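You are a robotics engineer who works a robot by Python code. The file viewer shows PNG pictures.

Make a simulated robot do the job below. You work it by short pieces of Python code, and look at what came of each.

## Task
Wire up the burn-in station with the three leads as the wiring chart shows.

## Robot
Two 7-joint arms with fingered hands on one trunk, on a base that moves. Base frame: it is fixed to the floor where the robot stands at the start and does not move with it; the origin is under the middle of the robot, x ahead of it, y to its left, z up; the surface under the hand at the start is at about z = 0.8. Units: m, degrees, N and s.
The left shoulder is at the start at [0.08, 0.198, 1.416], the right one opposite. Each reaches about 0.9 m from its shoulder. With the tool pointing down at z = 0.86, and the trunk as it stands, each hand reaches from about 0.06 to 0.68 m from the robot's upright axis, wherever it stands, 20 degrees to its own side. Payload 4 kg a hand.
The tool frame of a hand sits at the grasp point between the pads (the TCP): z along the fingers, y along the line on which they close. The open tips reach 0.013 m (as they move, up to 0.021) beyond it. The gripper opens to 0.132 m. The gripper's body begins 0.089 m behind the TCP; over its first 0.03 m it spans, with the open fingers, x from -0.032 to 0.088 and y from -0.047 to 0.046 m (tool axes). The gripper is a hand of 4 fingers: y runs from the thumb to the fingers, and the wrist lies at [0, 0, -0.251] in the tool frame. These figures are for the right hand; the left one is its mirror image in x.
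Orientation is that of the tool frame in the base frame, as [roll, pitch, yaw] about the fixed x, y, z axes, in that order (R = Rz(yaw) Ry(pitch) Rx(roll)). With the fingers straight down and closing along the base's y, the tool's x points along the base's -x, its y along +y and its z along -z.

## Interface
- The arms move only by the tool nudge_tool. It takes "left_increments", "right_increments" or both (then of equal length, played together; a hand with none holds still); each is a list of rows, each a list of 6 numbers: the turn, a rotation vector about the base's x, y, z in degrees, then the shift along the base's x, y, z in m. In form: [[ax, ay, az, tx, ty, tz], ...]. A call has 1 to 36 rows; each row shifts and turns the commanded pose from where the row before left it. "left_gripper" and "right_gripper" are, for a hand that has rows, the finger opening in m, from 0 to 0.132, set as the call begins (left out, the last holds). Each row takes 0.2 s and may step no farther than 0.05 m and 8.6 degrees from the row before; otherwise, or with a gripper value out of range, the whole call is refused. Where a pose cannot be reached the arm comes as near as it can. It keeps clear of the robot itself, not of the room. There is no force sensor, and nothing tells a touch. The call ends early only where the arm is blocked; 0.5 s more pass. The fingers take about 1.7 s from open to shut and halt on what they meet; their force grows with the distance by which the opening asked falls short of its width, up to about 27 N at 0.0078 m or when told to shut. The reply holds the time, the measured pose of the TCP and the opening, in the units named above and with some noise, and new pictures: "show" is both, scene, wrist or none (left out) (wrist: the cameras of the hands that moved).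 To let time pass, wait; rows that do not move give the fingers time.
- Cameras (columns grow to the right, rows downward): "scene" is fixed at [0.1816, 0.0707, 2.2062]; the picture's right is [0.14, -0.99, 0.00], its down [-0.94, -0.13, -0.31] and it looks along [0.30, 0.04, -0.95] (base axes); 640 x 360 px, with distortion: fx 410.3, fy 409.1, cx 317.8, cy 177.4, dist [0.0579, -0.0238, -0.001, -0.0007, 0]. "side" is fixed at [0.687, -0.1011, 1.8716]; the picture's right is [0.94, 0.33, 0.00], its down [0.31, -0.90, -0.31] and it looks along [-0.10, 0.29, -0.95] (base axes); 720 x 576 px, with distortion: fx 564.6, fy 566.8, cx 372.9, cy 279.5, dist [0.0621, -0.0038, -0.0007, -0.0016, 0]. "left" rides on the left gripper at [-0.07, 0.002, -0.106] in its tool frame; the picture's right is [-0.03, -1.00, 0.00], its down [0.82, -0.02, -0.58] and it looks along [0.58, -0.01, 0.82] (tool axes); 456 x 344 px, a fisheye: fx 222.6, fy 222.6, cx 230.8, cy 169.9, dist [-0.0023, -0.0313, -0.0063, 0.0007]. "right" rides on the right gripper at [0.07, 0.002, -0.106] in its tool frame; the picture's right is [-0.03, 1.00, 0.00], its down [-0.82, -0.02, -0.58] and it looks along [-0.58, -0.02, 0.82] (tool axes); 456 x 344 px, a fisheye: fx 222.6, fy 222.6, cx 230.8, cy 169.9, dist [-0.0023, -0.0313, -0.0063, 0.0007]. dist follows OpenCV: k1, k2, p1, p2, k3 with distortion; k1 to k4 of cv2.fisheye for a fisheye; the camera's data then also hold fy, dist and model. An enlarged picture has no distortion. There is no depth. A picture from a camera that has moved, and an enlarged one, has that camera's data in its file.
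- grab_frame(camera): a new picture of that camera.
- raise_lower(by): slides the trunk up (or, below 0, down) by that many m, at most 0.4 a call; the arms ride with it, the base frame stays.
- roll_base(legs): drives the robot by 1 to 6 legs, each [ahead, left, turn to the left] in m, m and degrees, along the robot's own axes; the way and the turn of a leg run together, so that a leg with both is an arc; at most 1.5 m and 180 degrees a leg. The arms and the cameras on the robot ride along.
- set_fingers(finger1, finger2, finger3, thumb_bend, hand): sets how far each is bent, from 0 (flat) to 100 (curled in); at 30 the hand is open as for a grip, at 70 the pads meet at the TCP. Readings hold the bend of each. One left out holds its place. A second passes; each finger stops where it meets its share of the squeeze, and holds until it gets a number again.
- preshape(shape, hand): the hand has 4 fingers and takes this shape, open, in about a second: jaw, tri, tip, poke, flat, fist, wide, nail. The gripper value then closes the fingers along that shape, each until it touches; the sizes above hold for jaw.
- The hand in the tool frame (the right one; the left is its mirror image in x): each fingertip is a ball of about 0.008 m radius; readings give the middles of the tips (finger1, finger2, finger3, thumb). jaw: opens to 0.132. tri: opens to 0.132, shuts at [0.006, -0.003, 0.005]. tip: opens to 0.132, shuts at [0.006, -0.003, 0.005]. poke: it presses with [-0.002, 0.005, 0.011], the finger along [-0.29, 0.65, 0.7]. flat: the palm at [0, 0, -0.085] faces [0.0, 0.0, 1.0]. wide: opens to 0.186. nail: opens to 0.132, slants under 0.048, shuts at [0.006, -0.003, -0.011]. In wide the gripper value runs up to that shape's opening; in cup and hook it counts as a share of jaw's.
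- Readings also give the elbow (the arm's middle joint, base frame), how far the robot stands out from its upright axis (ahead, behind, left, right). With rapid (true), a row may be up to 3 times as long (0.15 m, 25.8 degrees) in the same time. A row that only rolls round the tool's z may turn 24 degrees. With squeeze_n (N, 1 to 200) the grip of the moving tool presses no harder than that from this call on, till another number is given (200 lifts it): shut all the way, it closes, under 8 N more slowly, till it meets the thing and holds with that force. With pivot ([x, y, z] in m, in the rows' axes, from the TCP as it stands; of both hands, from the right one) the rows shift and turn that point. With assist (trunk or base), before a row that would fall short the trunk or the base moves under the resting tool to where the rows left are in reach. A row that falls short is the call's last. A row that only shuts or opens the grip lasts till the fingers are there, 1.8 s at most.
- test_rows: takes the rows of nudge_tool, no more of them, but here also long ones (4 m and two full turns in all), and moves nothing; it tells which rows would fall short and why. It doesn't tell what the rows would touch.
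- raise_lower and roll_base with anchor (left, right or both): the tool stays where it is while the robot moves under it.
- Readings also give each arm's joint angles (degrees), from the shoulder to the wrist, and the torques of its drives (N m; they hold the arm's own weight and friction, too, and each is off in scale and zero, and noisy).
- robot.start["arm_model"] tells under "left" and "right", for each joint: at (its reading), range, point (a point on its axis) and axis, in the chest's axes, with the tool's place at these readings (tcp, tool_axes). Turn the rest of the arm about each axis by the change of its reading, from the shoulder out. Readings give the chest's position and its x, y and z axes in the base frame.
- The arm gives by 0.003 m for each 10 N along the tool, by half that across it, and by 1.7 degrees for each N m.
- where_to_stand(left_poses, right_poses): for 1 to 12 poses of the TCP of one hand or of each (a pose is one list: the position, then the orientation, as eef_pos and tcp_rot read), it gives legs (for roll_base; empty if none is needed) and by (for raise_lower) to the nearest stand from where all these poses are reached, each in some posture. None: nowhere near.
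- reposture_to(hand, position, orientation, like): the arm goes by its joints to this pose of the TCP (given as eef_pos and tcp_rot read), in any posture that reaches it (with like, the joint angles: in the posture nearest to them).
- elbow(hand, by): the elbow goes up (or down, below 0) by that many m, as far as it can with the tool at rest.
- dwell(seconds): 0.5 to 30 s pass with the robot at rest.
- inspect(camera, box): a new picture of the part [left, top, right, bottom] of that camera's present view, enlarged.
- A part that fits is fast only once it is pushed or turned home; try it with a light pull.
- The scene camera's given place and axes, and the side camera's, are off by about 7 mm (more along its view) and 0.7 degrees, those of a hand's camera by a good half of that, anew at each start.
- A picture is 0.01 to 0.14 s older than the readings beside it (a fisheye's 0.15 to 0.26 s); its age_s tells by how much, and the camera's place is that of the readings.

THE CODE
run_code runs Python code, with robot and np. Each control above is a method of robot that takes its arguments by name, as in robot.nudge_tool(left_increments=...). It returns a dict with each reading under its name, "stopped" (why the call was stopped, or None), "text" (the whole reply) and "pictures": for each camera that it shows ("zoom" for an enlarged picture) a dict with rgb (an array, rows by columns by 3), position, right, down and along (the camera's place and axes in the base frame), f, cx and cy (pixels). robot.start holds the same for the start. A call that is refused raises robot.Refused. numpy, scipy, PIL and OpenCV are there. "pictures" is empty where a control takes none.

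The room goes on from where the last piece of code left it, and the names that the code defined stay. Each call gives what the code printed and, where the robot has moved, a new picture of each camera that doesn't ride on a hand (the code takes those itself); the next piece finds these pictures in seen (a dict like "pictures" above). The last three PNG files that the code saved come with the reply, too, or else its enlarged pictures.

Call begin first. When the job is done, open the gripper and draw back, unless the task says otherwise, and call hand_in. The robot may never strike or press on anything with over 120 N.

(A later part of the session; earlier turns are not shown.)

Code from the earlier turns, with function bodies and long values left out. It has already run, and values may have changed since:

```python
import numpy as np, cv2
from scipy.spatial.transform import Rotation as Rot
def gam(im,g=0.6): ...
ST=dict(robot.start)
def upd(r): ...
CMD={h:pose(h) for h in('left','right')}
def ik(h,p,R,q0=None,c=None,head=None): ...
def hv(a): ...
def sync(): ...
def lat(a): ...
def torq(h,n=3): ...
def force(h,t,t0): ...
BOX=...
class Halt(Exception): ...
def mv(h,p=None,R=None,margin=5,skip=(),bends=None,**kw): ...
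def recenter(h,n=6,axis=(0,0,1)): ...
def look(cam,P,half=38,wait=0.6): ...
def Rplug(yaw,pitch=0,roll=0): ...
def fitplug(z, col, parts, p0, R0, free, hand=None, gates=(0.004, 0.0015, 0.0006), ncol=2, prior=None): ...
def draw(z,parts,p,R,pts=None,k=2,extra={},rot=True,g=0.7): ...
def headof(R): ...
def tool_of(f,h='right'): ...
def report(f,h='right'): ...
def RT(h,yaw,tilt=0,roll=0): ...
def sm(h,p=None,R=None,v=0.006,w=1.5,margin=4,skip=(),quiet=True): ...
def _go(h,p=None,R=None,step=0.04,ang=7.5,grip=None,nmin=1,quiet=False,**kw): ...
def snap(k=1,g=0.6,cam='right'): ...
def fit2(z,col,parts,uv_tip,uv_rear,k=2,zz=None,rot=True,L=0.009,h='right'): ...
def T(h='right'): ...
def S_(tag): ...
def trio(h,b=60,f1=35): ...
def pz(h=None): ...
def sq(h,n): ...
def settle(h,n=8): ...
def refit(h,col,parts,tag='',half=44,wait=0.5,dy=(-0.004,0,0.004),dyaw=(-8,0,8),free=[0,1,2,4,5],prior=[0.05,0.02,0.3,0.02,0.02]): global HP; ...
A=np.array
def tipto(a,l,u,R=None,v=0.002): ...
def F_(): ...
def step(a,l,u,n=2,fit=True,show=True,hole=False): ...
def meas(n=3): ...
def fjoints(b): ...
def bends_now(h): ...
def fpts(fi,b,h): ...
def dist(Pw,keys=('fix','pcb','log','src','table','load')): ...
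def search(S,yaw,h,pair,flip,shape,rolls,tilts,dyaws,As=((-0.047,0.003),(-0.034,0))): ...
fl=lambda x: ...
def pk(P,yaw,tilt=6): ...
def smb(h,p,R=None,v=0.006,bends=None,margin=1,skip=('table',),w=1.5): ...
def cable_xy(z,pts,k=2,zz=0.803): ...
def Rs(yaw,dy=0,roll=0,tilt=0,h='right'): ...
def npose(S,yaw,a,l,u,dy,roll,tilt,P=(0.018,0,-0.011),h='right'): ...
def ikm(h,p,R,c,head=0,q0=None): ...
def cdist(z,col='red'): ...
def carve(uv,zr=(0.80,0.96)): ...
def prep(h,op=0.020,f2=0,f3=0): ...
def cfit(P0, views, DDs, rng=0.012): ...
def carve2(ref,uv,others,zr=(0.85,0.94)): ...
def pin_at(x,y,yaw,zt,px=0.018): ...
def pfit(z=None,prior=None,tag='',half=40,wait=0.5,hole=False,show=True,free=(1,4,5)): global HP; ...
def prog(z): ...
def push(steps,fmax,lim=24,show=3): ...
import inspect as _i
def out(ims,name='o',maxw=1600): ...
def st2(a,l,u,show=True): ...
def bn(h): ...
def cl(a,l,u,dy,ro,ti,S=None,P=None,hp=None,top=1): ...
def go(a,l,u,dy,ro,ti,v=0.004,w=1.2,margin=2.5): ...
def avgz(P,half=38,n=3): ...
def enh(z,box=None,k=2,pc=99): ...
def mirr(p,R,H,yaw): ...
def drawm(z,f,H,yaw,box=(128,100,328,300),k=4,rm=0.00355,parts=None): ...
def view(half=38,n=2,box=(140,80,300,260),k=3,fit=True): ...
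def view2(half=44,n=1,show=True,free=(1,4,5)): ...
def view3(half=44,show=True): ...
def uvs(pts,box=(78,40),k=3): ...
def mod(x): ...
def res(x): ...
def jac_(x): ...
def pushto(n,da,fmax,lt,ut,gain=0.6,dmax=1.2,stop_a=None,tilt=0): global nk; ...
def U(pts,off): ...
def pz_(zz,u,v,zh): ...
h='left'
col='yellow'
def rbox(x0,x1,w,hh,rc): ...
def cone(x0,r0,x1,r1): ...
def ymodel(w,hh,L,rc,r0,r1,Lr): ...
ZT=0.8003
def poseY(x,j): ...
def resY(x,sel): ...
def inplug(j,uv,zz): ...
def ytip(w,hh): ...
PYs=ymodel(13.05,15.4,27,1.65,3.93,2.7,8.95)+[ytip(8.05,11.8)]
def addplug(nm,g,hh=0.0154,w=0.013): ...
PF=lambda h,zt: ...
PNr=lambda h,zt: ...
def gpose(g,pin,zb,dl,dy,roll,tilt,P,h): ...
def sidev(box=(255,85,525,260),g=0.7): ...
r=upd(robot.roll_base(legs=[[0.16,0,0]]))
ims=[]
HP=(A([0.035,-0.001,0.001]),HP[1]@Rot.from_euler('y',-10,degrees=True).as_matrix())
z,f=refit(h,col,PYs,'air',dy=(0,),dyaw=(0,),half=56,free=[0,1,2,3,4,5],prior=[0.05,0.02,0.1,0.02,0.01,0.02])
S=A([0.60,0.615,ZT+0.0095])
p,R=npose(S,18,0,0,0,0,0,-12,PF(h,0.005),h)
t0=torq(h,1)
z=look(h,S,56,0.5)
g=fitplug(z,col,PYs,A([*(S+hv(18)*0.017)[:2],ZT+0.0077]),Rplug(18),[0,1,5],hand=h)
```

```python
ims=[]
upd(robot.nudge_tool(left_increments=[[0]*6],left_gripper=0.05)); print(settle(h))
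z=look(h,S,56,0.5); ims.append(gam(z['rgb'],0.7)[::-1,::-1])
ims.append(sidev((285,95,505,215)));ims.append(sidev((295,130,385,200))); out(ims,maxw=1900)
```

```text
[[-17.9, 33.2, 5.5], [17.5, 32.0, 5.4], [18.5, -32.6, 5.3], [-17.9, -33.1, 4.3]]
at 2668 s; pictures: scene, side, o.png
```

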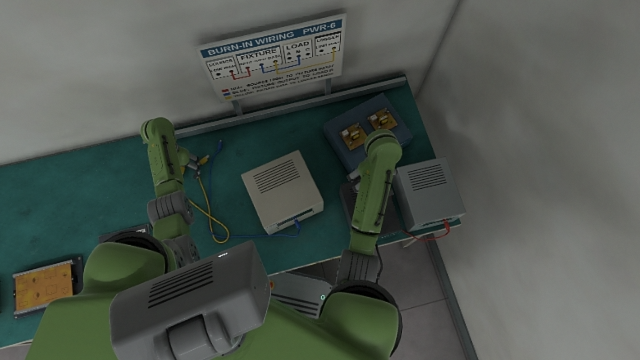

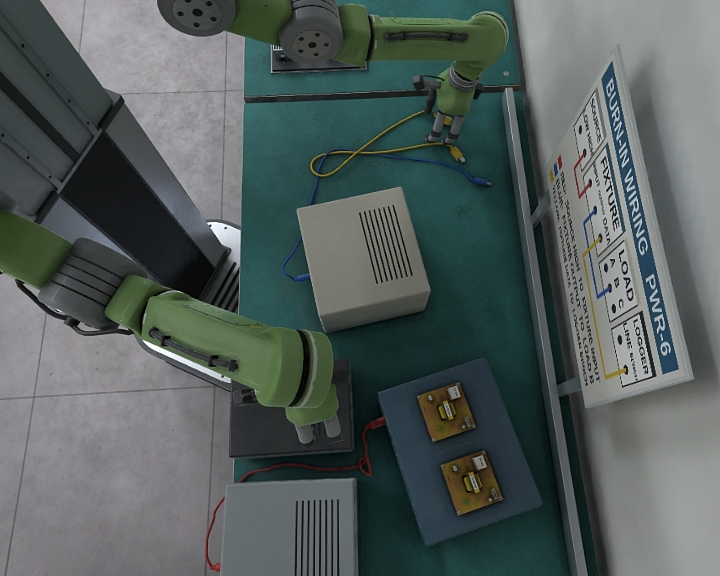

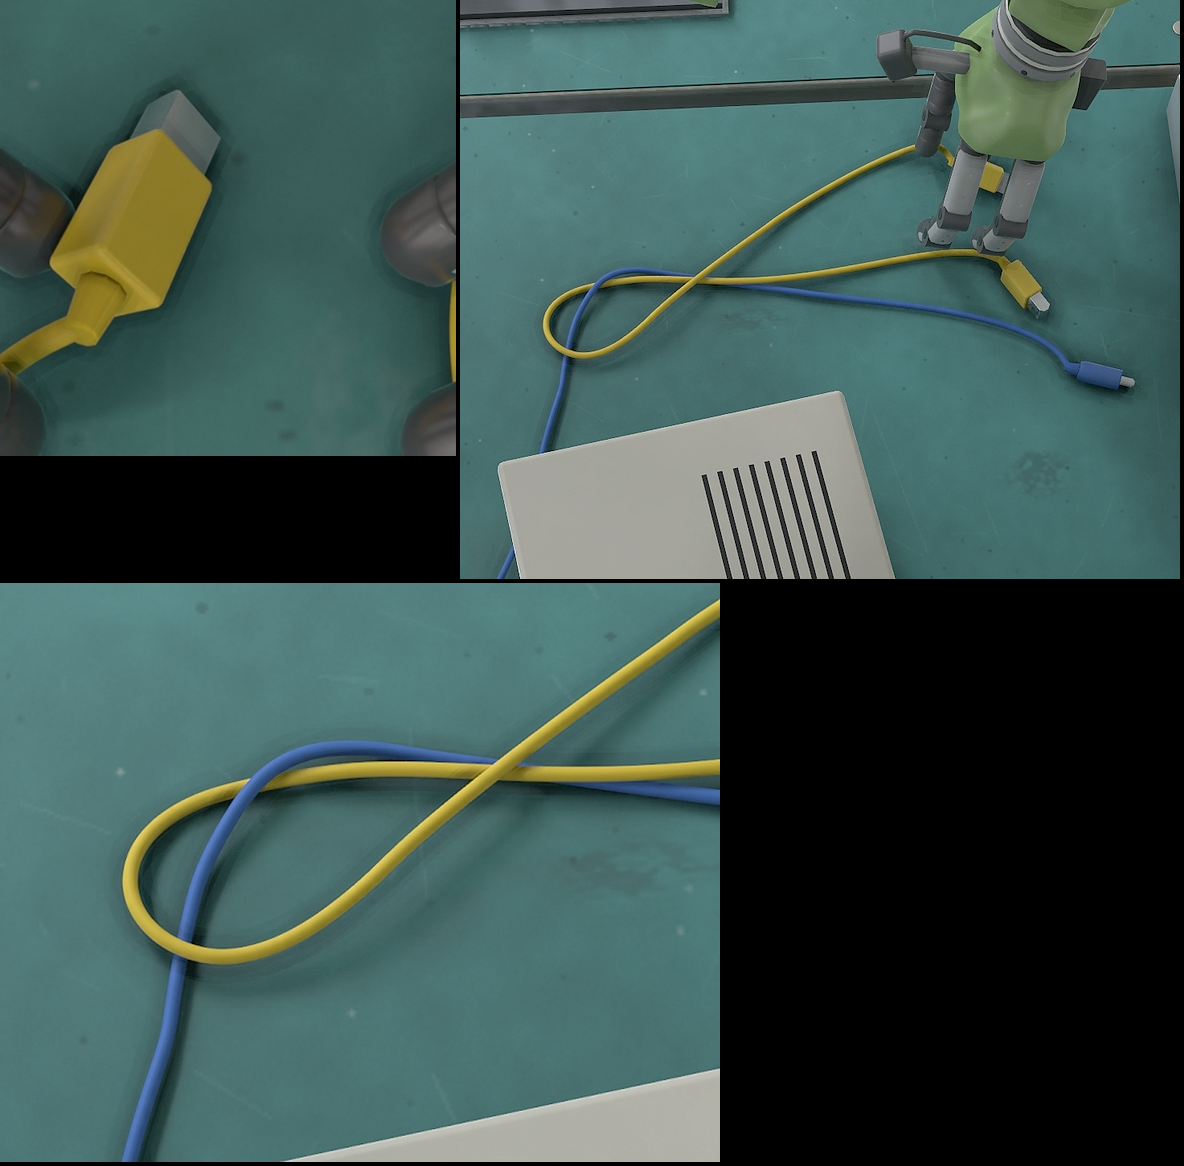

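```python
ims=[]
sm(h,CMD[h][0]-lat(18)*0.008+[0,0,0.035],v=0.005,margin=-5)
z=look(h,S,56,0.8); ims.append(gam(z['rgb'],0.7)[::-1,::-1]); ims.append(snap(1,cam=h))
ims.append(sidev((285,95,505,215))); out(ims,maxw=1900)
```

```text
at 2672 s; pictures: scene, side, o.png
```

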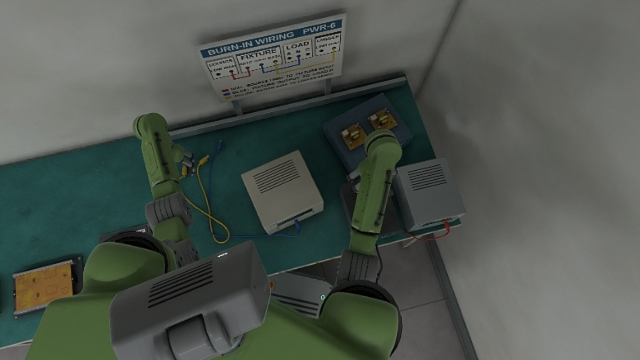

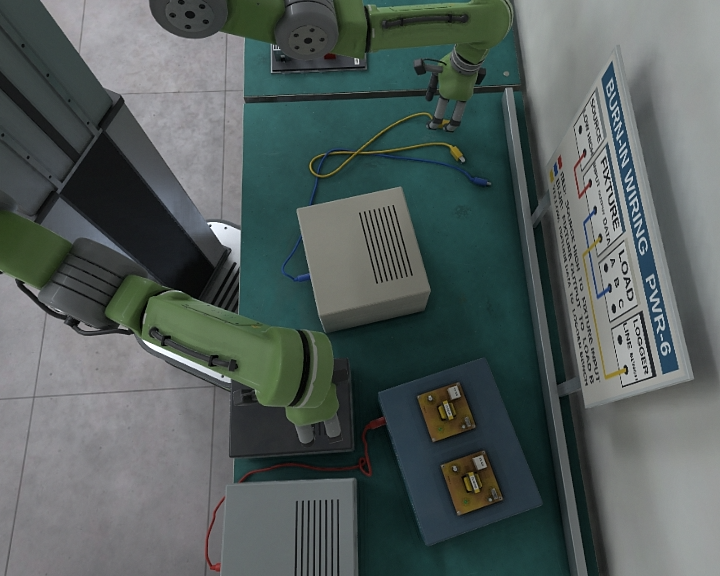

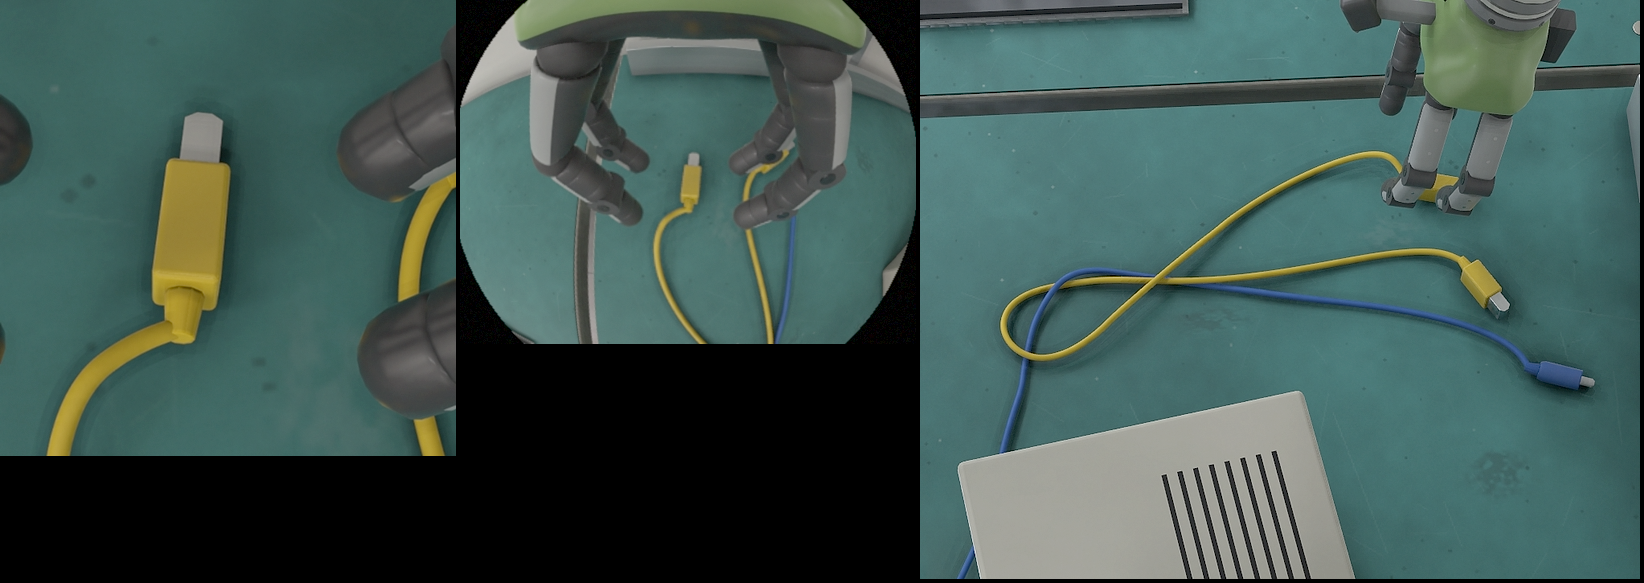

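```python
ims=[]
gR=fit2(z,col,PYs,(203,135),(180,330),k=1,zz=0.808,L=0.013,h=h)
def jpick(g,parts,pin=15,zb=0.0098,tilt=-12,roll=0,op=0.02,sqz=7,dl=0,zs=None,shape='jaw',pair='far',close=True):
    global HP,t0
    zs=ZT if zs is None else zs; zt=0.005 if shape=='jaw' else -0.011; P=(PF if pair=='far' else PNr)(h,zt)
    upd(robot.nudge_tool(**{h+'_increments':[[0]*6],h+'_gripper':op,'squeeze_n':200})); settle(h)
    p,R=gpose(g,pin,zs+zb,dl,0,roll,tilt,P,h); mv(h,p+[0,0,0.02],R,quiet=True,margin=2); recenter(h,4)
    z=look(h,g['p']-g['R'][:,0]*0.012,44,0.5); g=fitplug(z,col,parts,g['p'],g['R'],[0,1,5],hand=h); print(np.round(g['p'],4),round(headof(g['R'])[0],1),g['n'],round(g['rms'],2))
    if g['n']<200 or g['rms']>0.2: ims.append(draw(z,parts,g['p'],g['R'],g['pts'],k=1)); out(ims); raise Halt('poor fit')
    p,R=gpose(g,pin,zs+zb,dl,0,roll,tilt,P,h); t0=torq(h,1)
    mv(h,p+[0,0,0.006],R,margin=0,step=0.008,quiet=True); mv(h,p,R,margin=-3,step=0.003,quiet=True); print(np.round(force(h,torq(h,1),t0),1))
    z=look(h,g['p']-g['R'][:,0]*0.012,56,0); f=fitplug(z,col,parts,g['p'],g['R'],[0,1,2,5],hand=h); report(f,h); HP=tool_of(f,h); ims.append(draw(z,parts,f['p'],f['R'],None,k=1))
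    if not close: return f
    upd(robot.nudge_tool(**{h+'_increments':[[0]*6],h+'_gripper':0.0,'squeeze_n':sqz})); print(settle(h))
    sm(h,CMD[h][0]+[0,0,0.012],v=0.003,margin=-5)
    return refit(h,col,parts,'lifted',dy=(0,),dyaw=(0,),half=56)[1]
f=jpick(gR,PYs)
for c in [(-0.12,0.21,1.41),(-0.12,0.05,1.41)]:
    print(c,[ik(h,A(q),RT(h,yw,-12),c=c,head=-5) for q,yw in [((0.33,0.35,0.98),-40),((0.36,0.13,0.81),-70)]])
out(ims)
```

```text
[0.6098 0.6236 0.808 ] 13.2 335 0.2
recenter [ 1.3 -0.1  0.5] [-0.02  0.1   0.33] sd [0.9 1.4 0.4]
[0.6118 0.6236 0.808 ] 13.9 467 0.22
Traceback (most recent call last):
  File "code340", line 17, in <module>
    f=jpick(gR,PYs)
  File "code340", line 9, in jpick
    if g['n']<200 or g['rms']>0.2: ims.append(draw(z,parts,g['p'],g['R'],g['pts'],k=1)); out(ims); raise Halt('poor fit')
                                                                                                   ^^^^^^^^^^^^^^^^^^^^^^
Halt: poor fit
at 2679 s; pictures: scene, side, o.png
```

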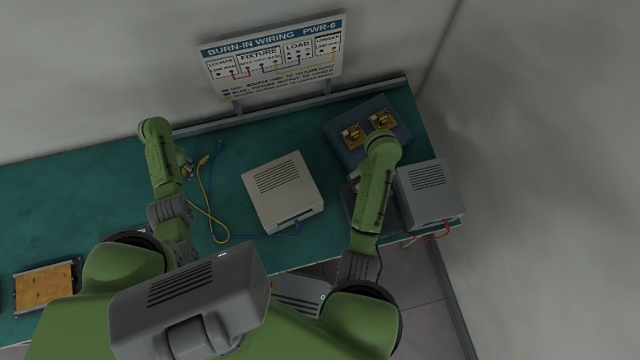

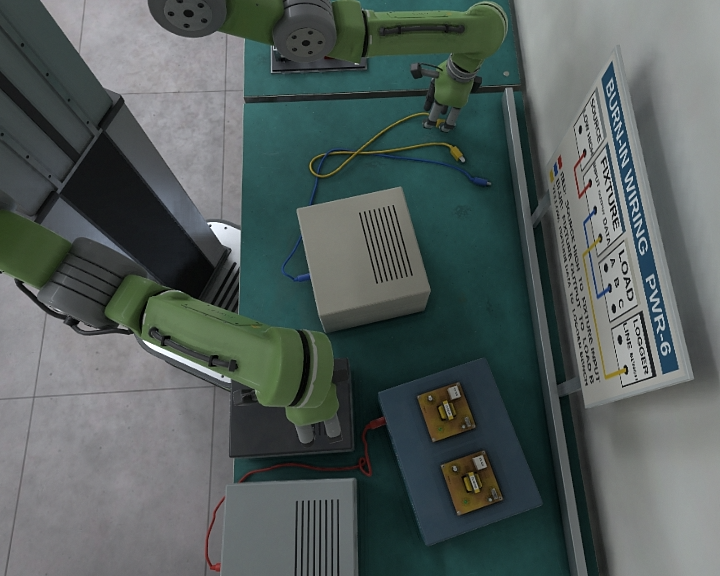

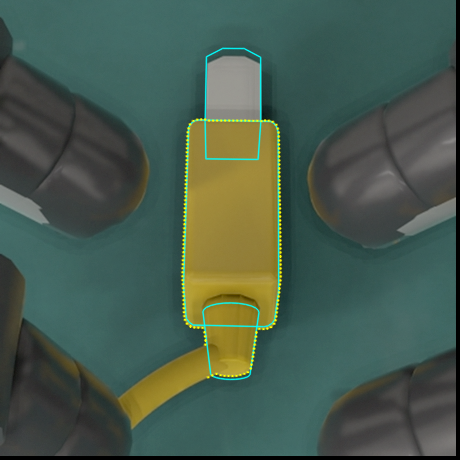

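```python
ims=[]
src=_i.getsource(jpick).replace("g['R'],[0,1,5],hand=h); print(np.round(g['p'],4),round(headof(g['R'])[0],1)","g['R'],[0,1,2,4,5],hand=h,prior=[0.02,0.02,0.3,0.02,0.02]); print(np.round(g['p'],4),np.round(headof(g['R']),1)").replace("[0,1,2,5]","[0,1,2,4,5]")
exec(src)
f=jpick(gR,PYs,zb=0.0105)
for c in [(-0.12,0.21,1.41),(-0.12,0.05,1.41)]:
    print(c,[ik(h,A(q),RT(h,yw,-12),c=c,head=-5) for q,yw in [((0.33,0.35,0.98),-40),((0.36,0.13,0.81),-70)]])
out(ims)
```

```text
recenter [ 0.  -0.   0.4] [-0.06  0.24 -0.17] sd [1.  0.4 0.8]
[0.6091 0.6224 0.8079] [13.8 -9.8] 462 0.07
[-0.5  0.2 -1.7]
  in tool: front mm [34.66  1.25  3.91] axis [ 0.982 -0.011 -0.189] pitch(up+) 10.9 n 402 rms 0.08
[[-17.9, 7.5, 6.1], [18.0, 12.4, 5.1], [18.3, -12.1, 5.0], [-18.7, -3.5, 6.2]]
lifted  in tool: front mm [34.26 -2.91  2.45] axis [ 0.975 -0.175 -0.137] pitch(up+) 7.9 n 98 rms 0.31
     pz (np.float64(4.73), np.float64(16.7)) tips [[18.0, 12.4, 5.1], [18.3, -12.1, 5.0]]
(-0.12, 0.21, 1.41) [(array([  -7.,  -23.,   84.,   40.,   51., -145.,  -63.]), np.float64(0.0), np.float64(0.0)), (array([ -33.,   30.,   18.,   25.,   25., -100.,  -90.]), np.float64(0.0), np.float64(0.0))]
(-0.12, 0.05, 1.41) [(array([  16.,  -20.,   74.,   51.,   49., -147.,  -85.]), np.float64(0.0), np.float64(0.0)), (array([ -16.,    1.,   37.,   44.,   26., -110., -103.]), np.float64(0.0), np.float64(0.0))]
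at 2693 s; pictures: scene, side, o.png
```

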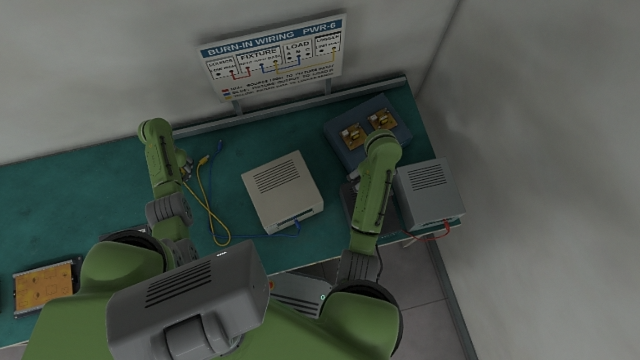

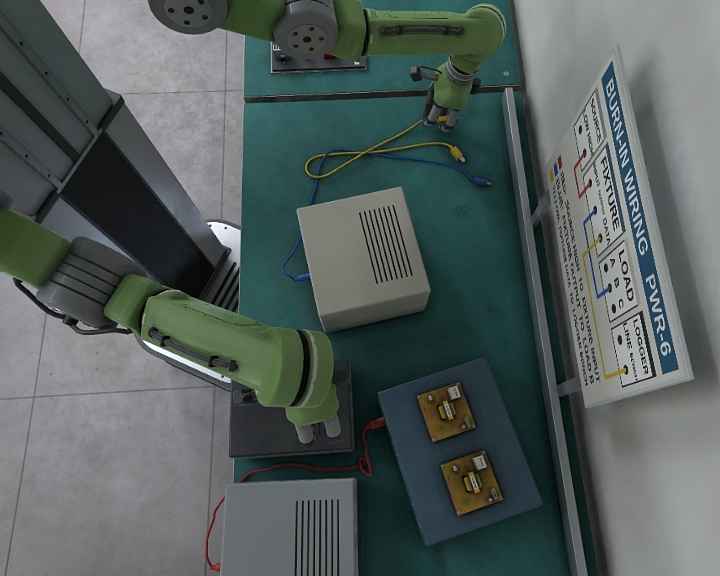

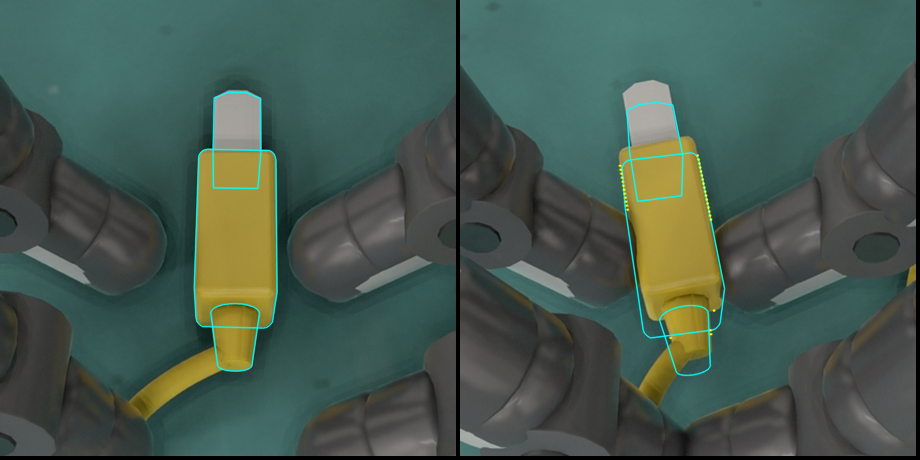

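```python
ims=[]
del BOX['YL']
sm(h,A([0.57,0.57,0.90]),RT(h,5,-12),v=0.012)
sm(h,A([0.555,0.42,0.97]),RT(h,-20,-8),v=0.012); ims.append(sidev((235,100,475,290)))
r=upd(robot.roll_base(legs=[[-0.22,-0.05,0]])); print(r['stopped'],ST['robot x, y, heading'],ST['left_eef_pos'],T(h)[1:3]); sync(); ims.append(sidev((205,100,445,290)))
out(ims,maxw=1900)
```

```text
None [-0.1226, 0.1856, -5.4] [0.3286, 0.3888, 0.9721] [[17.9, 12.0, 4.5], [18.3, -12.1, 5.0]]
at 2705 s; pictures: scene, side, o.png
```

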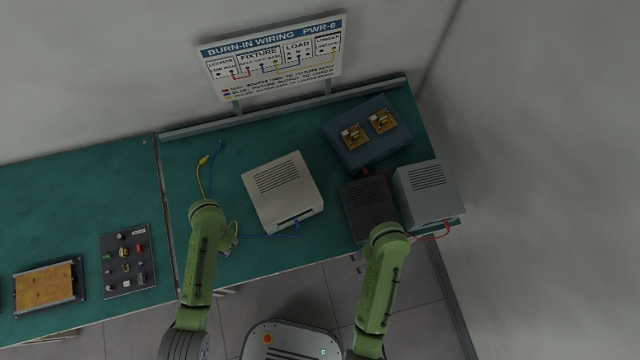

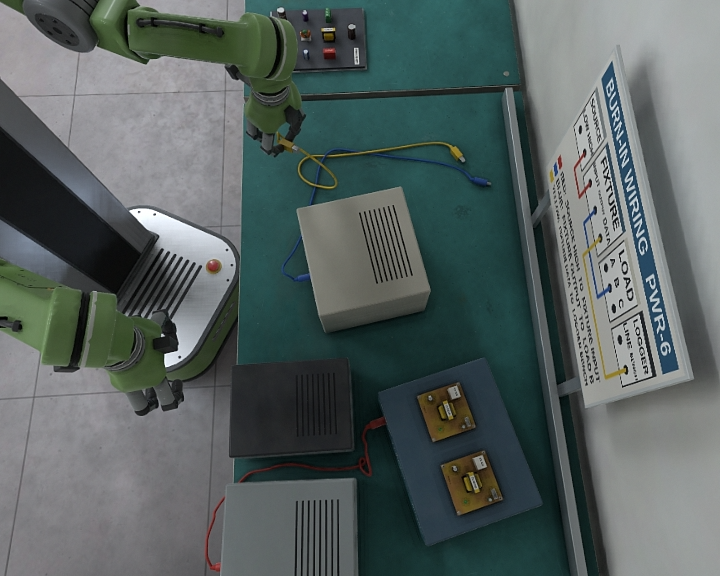

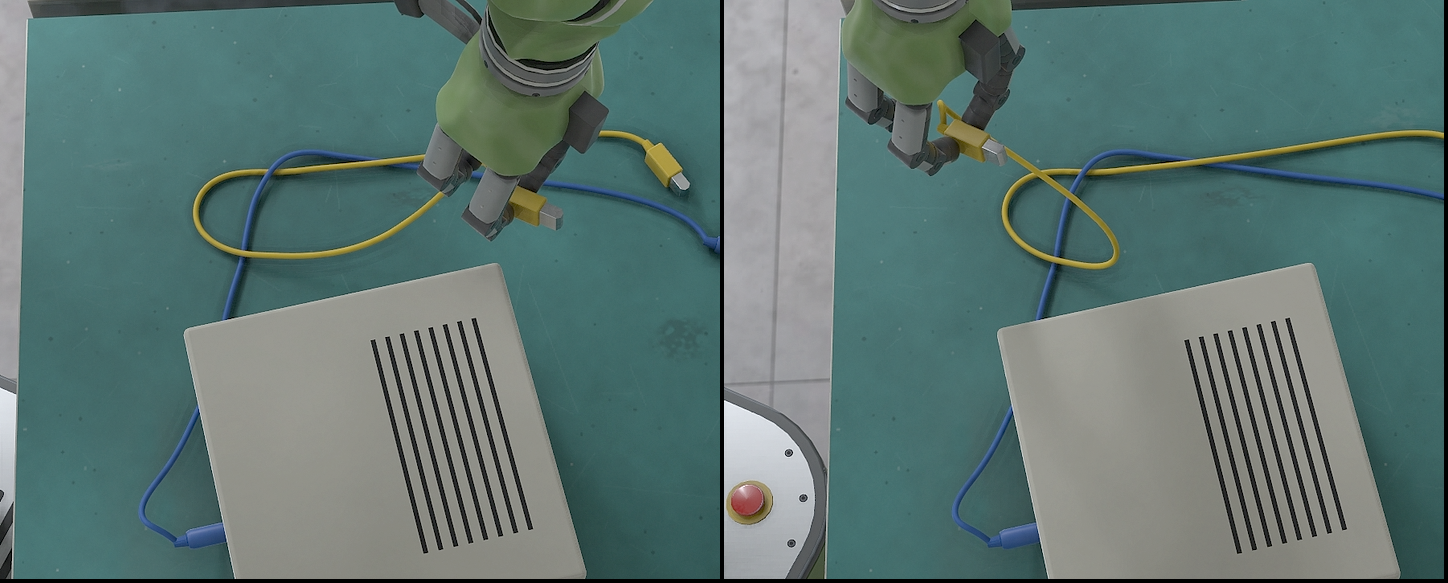

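```python
ims=[]
sm(h,A([0.30,0.27,0.955]),RT(h,-60,-8),v=0.012); ims.append(sidev((205,120,465,330)))
r=upd(robot.roll_base(legs=[[0.0,-0.08,0]])); print(r['stopped'],ST['robot x, y, heading'],ST['left_eef_pos'],T(h)[1:3]); sync()
sm(h,A([0.33,0.16,0.88]),RT(h,-70,-12),v=0.010); ims.append(sidev((205,120,465,330)))
out(ims,maxw=1900)
```

```text
None [-0.1269, 0.1035, -5.5] [0.294, 0.1918, 0.9549] [[17.9, 12.0, 4.5], [18.3, -12.1, 5.0]]
at 2719 s; pictures: scene, side, o.png
```

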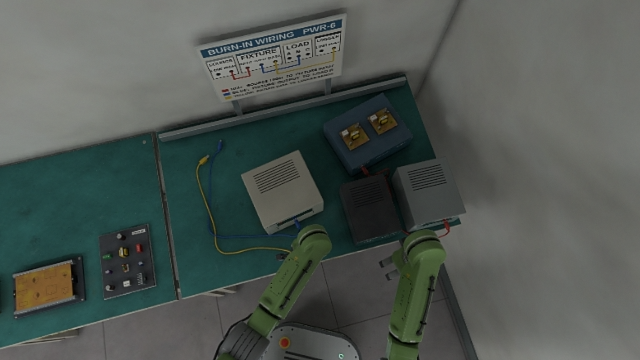

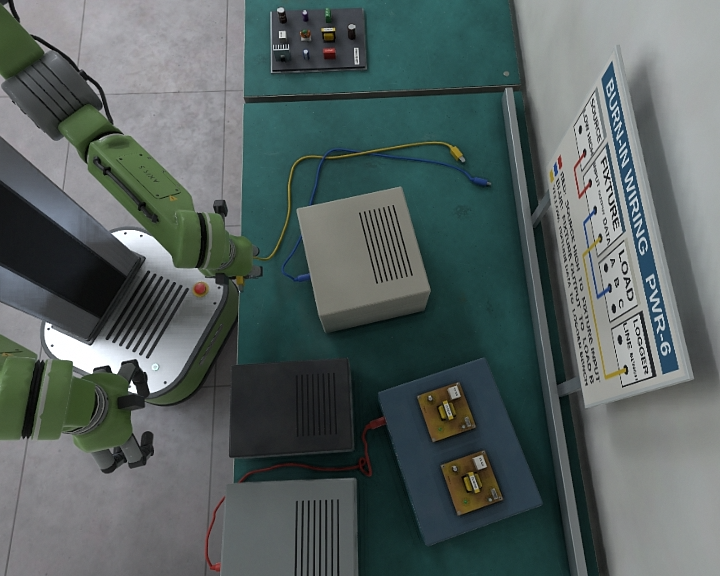

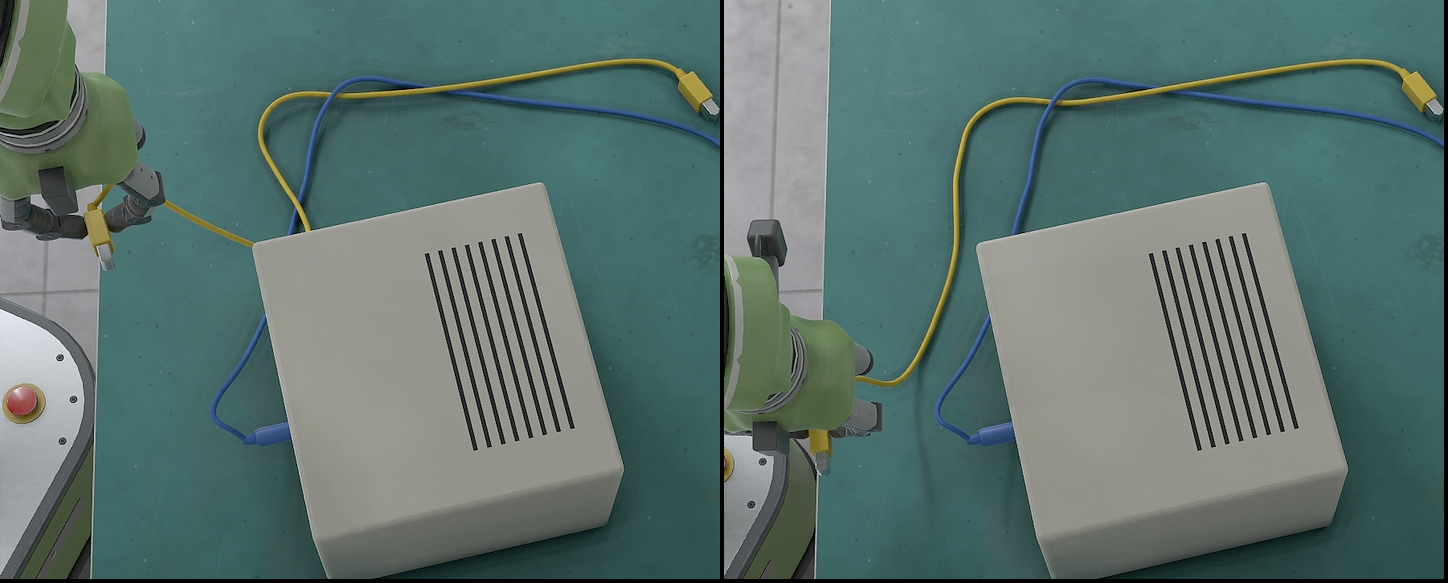

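```python
ims=[]
def setdown(S,yw,tilt=-12,zt=0.005,op=0.02,pair='far',roll=0,v=0.008,steps=(5,2,0,-1.5)):
    global t0
    p,R=npose(S,yw,0,0,0,0,roll,tilt,(PF if pair=='far' else PNr)(h,zt),h)
    sm(h,p+[0,0,0.012],R,v=v); recenter(h,2); t0=torq(h,1)
    for dz in steps:
        _go(h,p+[0,0,dz*0.001],R,nmin=2,quiet=True); F=force(h,torq(h,1),t0); print(dz,np.round(F,1))
        if F[2]<-2: break
    if op: upd(robot.nudge_tool(**{h+'_increments':[[0]*6],h+'_gripper':op})); print(settle(h))
S=A([0.393,0.085,ZT+0.0095]); setdown(S,-65)
sm(h,CMD[h][0]+[0,0,0.03],v=0.005,margin=-5)
z=look(h,S,56,0.5); ims.append(gam(z['rgb'],0.7)[::-1,::-1]); ims.append(snap(1,cam=h)); ims.append(sidev((205,130,505,370))); out(ims,maxw=1900)
```

```text
recenter [ 0.3  1.1 -0.3] [ 0.06  0.35 -0.14] sd [0.7 0.1 0.2]
5 [ 0.2 -0.1 -0. ]
2 [ 0.8 -0.2 -0.6]
0 [ 0.5 -0.1 -0.4]
-1.5 [ 0.1  0.7 -2.6]
[[-18.4, 17.8, 5.9], [17.6, 18.6, 5.1], [18.4, -17.8, 5.0], [-18.1, -18.2, 6.5]]
at 2739 s; pictures: scene, side, o.png
```

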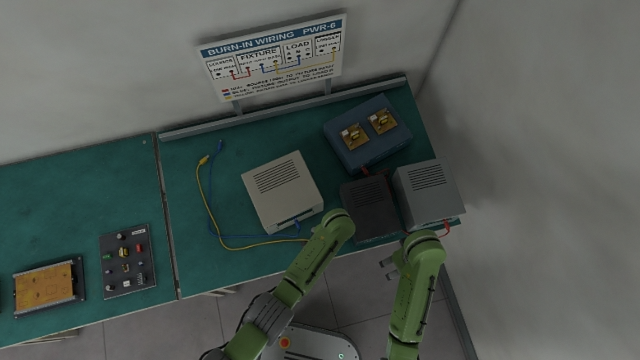

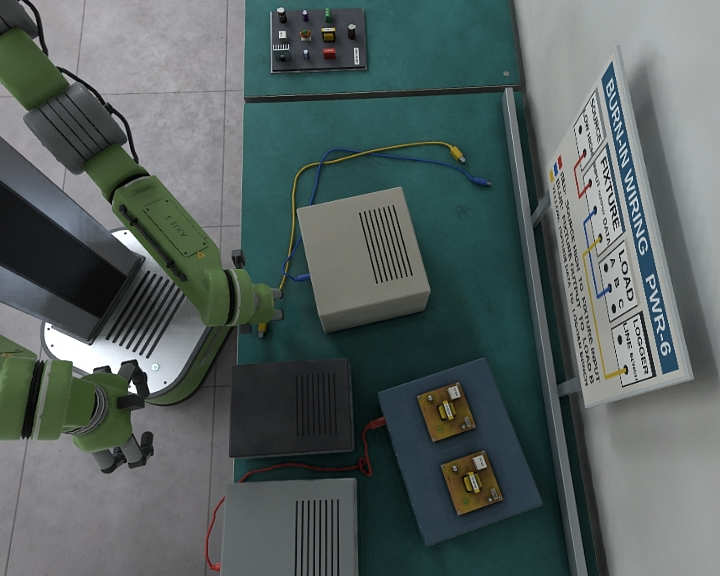

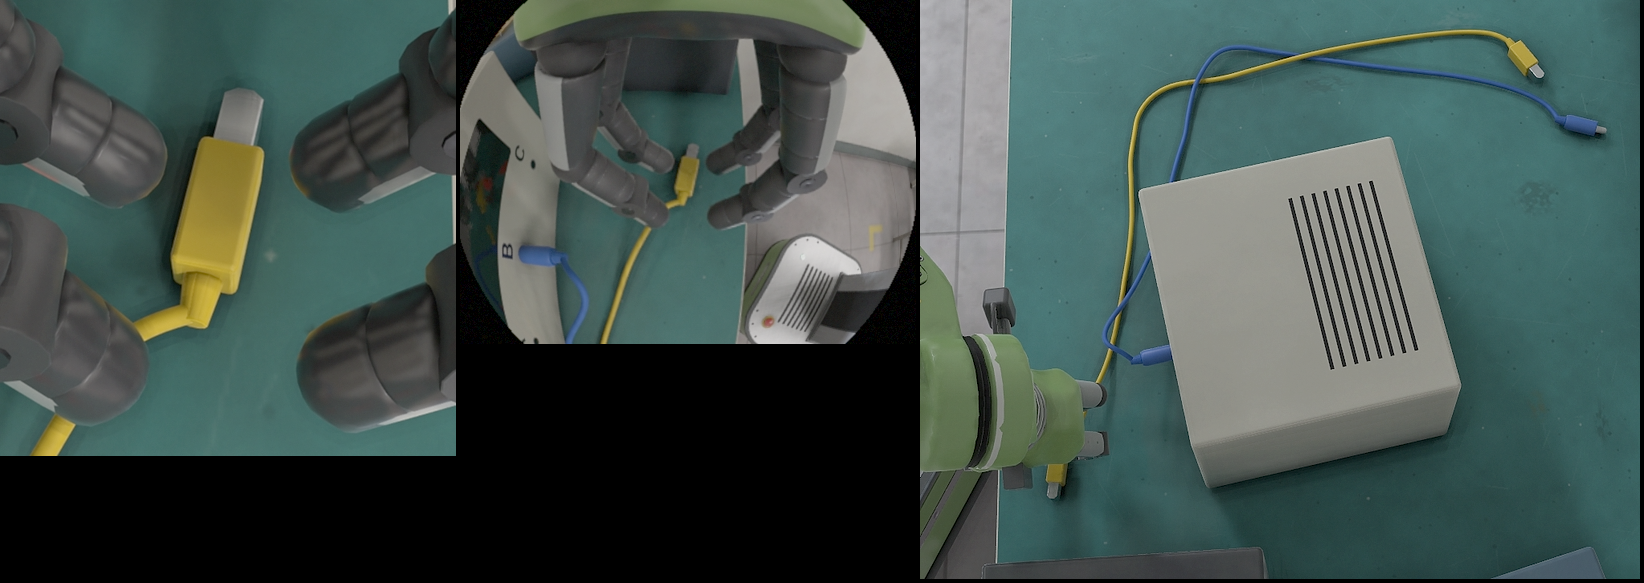

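```python
ims=[]
def fitY(z,parts,p,yw,free=(0,1,2,4,5),hand=None):
    best=None
    for dp in (0,-8,8):
        for dy in (0,-10,10):
            try: f=fitplug(z,'yellow',parts,p,Rplug(yw+dy,dp),list(free),hand=hand or h,gates=(0.004,0.0015,0.0006),prior=[0.3 if i==2 else 0.02 for i in free])
            except Exception as e: continue
            sc=f['n']*(1-min(f['rms'],0.4)/0.5)
            if best is None or sc>best[0]: best=(sc,f)
    f=best[1]; print(np.round(f['p'],4),np.round(headof(f['R']),1),f['n'],round(f['rms'],2)); return f
g=fit2(z,col,PYs,(240,100),(198,320),k=1,zz=0.808,L=0.013,h=h); g=fitY(z,PYs,g['p'],headof(g['R'])[0])
def topple(g,side=-1,zs=None,pin=12,tilt=-15,n=4,up=11,dl=17,op=0.06):
    # side -1: push toward the plug's left with the right far fingertip
    zs=ZT if zs is None else zs
    upd(robot.nudge_tool(**{h+'_increments':[[0]*6],h+'_gripper':op,'squeeze_n':200})); settle(h)
    yw=headof(g['R'])[0]; R=Rs(yw,0,0,tilt,h); tips=A(ST[h+'_fingertips'])[1:3]; k=np.argmax([(R@t)@lat(yw)*-side for t in tips]); P=tips[k]
    C=g['p']-g['R'][:,0]*pin*0.001; zc=C[2]
    def at(l,u): return C+lat(yw)*l*0.001*-side+A([0,0,u*0.001])-R@P
    mv(h,at(19,25),R,quiet=True,margin=2); mv(h,at(18,4.5),R,quiet=True,margin=1,step=0.008); recenter(h,2)
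    sm(h,at(13.5,4.5),v=0.002,margin=-2)
    for t in np.linspace(0,1,n+1)[1:]:
        a=np.radians(55*t); q=Rot.from_euler('x',-55*t,degrees=True)
        l=-6.5+20*np.cos(a)-12.2*np.sin(a); u=-7.7+20*np.sin(a)+12.2*np.cos(a)-2.0*t
        sm(h,at(l,u),v=0.002,margin=-2)
        z=look(h,C,56,0.5); ims.append(gam(z['rgb'],0.7)[::-1,::-1])
    sm(h,at(l+2,u+22),v=0.006,margin=-2); sm(h,C+[0,0,0.035]-R@PF(h,0.005),v=0.01); z=look(h,C,56,0.8); ims.append(gam(z['rgb'],0.7)[::-1,::-1]); return z
z=topple(g,n=3); out(ims,maxw=1900)
```

```text
[0.3988 0.0703 0.808 ] -75.7 343 0.13
[0.399  0.0699 0.8071] [-75.7   0.2] 339 0.07
recenter [-0.4 -0.2  0.4] [-0.1  -0.42  0.06] sd [0.5 0.2 1. ]
at 2761 s; pictures: scene, side, o.png
```

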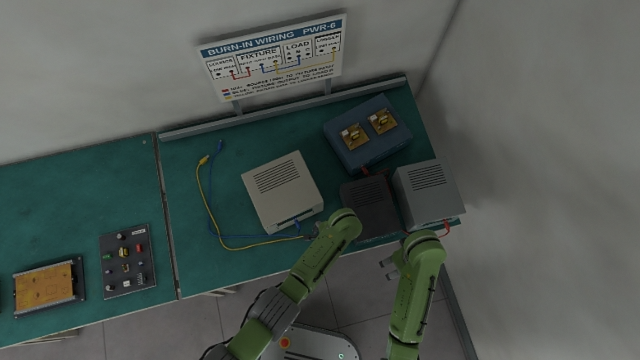

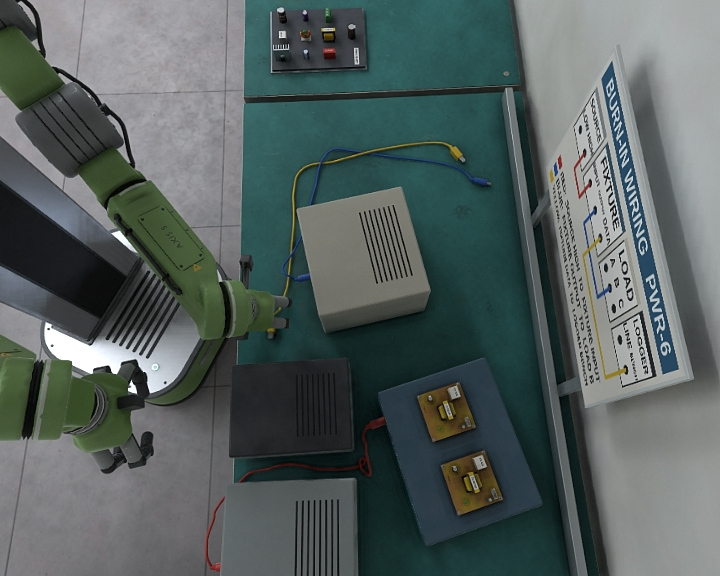

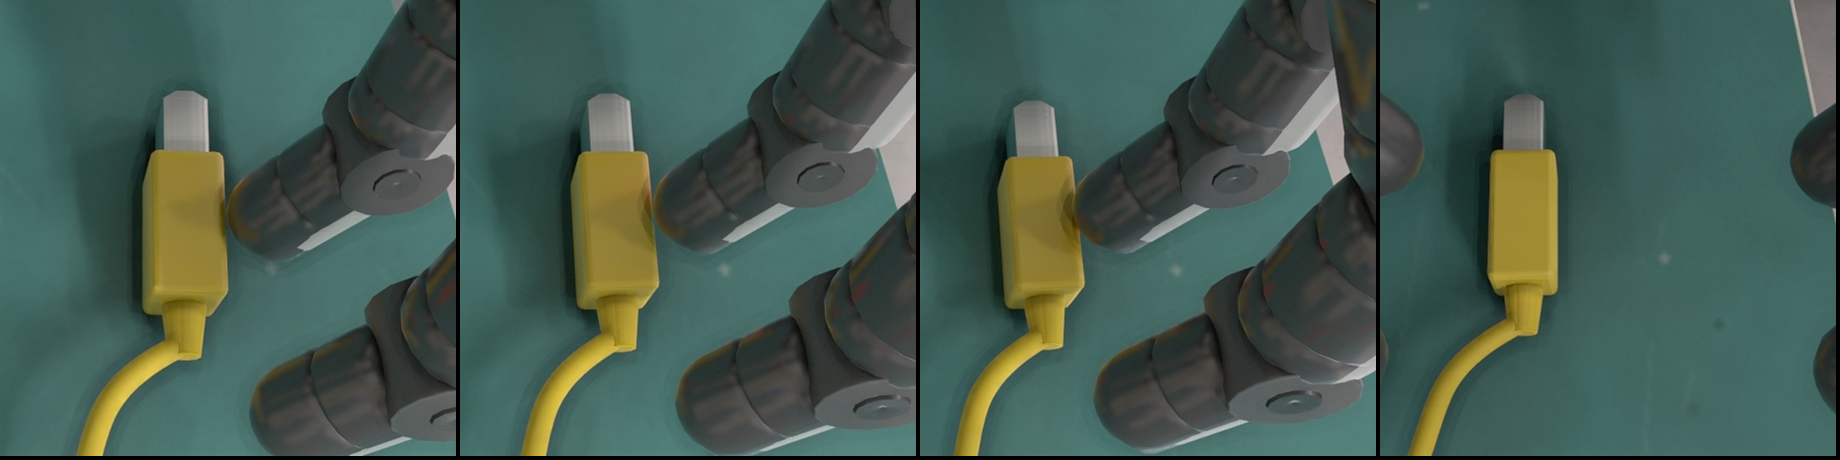

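```python
ims=[]
YRpos=g
mv(h,A([0.37,0.25,1.0]),RT(h,-20,-12),quiet=True); mv(h,A([0.37,0.42,0.98]),RT(h,-15,-12),quiet=True)
print(ST['right_eef_pos'])
r=upd(robot.roll_base(legs=[[0.1,0.12,0],[0.115,0.005,0]])); print(r['stopped'],ST['robot x, y, heading'],ST['left_eef_pos'],ST['right_eef_pos']); sync()
mv(h,A([0.645,0.555,0.845]),RT(h,-28,-12),quiet=True); recenter(h,2)
z=look(h,A([0.655,0.555,0.808]),56,0.5); ims.append(gam(z['rgb'],0.7)[::-1,::-1]); ims.append(snap(1,cam=h)); out(ims)
```

```text
[0.3363, -0.1396, 1.0295]
None [0.0988, 0.2101, -5.4] [0.6, 0.5209, 0.9801] [0.5649, -0.0377, 1.0285]
recenter [-3.7 -0.2  1.2] [-0.09  0.05 -0.18] sd [0.2 1.2 0.5]
at 2772 s; pictures: scene, side, o.png
```

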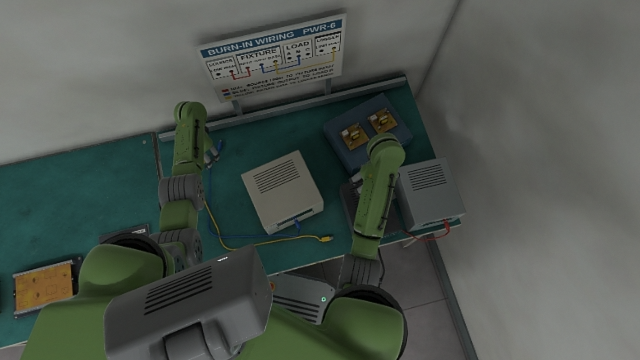

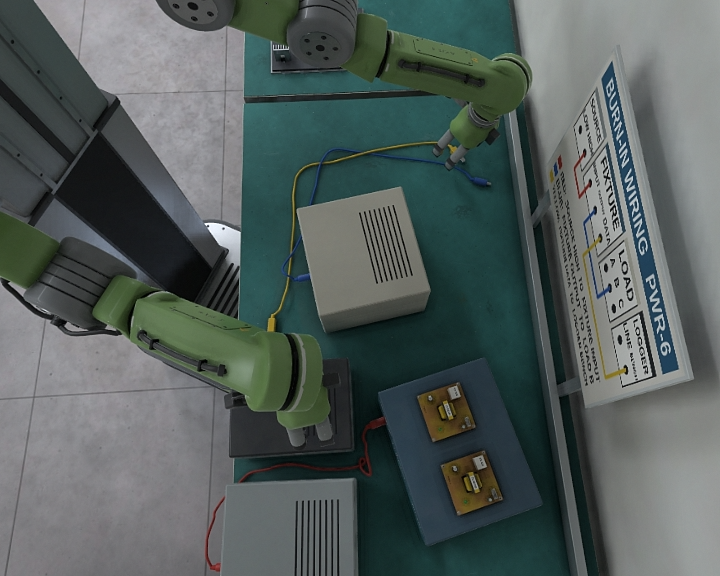

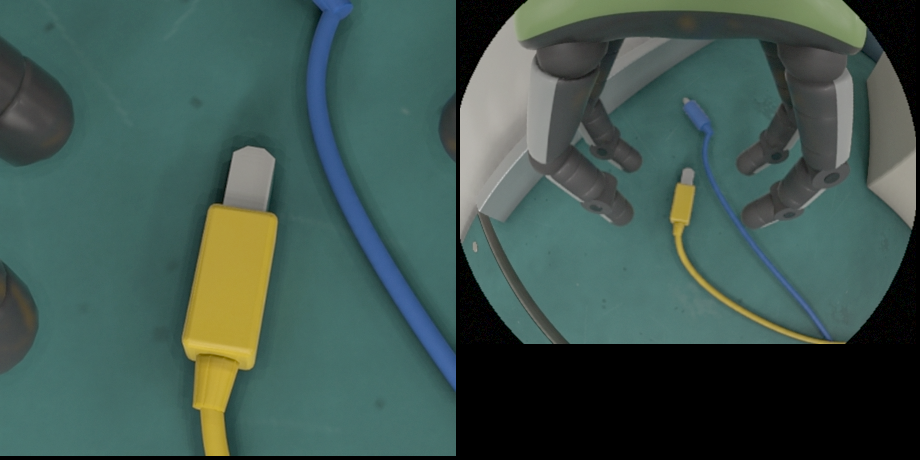

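```python
ims=[]
g=fit2(z,col,PYs,(252,160),(210,400),k=1,zz=0.808,L=0.013,h=h); g=fitY(z,PYs,g['p'],headof(g['R'])[0])
f=jpick(g,PYs,pin=16,zb=0.0100,op=0.019,tilt=-14)
sm(h,A([0.61,0.53,0.92]),RT(h,-30,-12),v=0.01)
sm(h,A([0.60,0.44,0.95]),RT(h,-25,-12),v=0.01); ims.append(sidev((255,100,515,290)))
out(ims,maxw=1900)
```

```text
[0.6545 0.5523 0.808 ] -36.4 372 0.11
[0.6544 0.5523 0.8084] [-36.4   0.6] 369 0.07
recenter [ 1.3 -0.2 -0.7] [ 0.15 -0.05  0.04] sd [0.7 0.6 0.2]
[0.6554 0.5525 0.8084] [-36.7   3.7] 469 0.08
[ 0.5  0.5 -0.1]
  in tool: front mm [34.25  0.98  2.1 ] axis [ 0.951  0.004 -0.31 ] pitch(up+) 18.0 n 381 rms 0.08
[[-17.6, 6.9, 5.0], [18.8, 12.1, 5.1], [18.2, -12.7, 5.2], [-18.7, -3.6, 4.6]]
lifted  in tool: front mm [34.24 -0.17  2.38] axis [ 0.959 -0.016 -0.285] pitch(up+) 16.5 n 197 rms 0.06
     pz (np.float64(7.21), np.float64(16.9)) tips [[18.8, 12.1, 5.1], [18.2, -12.7, 5.2]]
at 2795 s; pictures: scene, side, o.png
```

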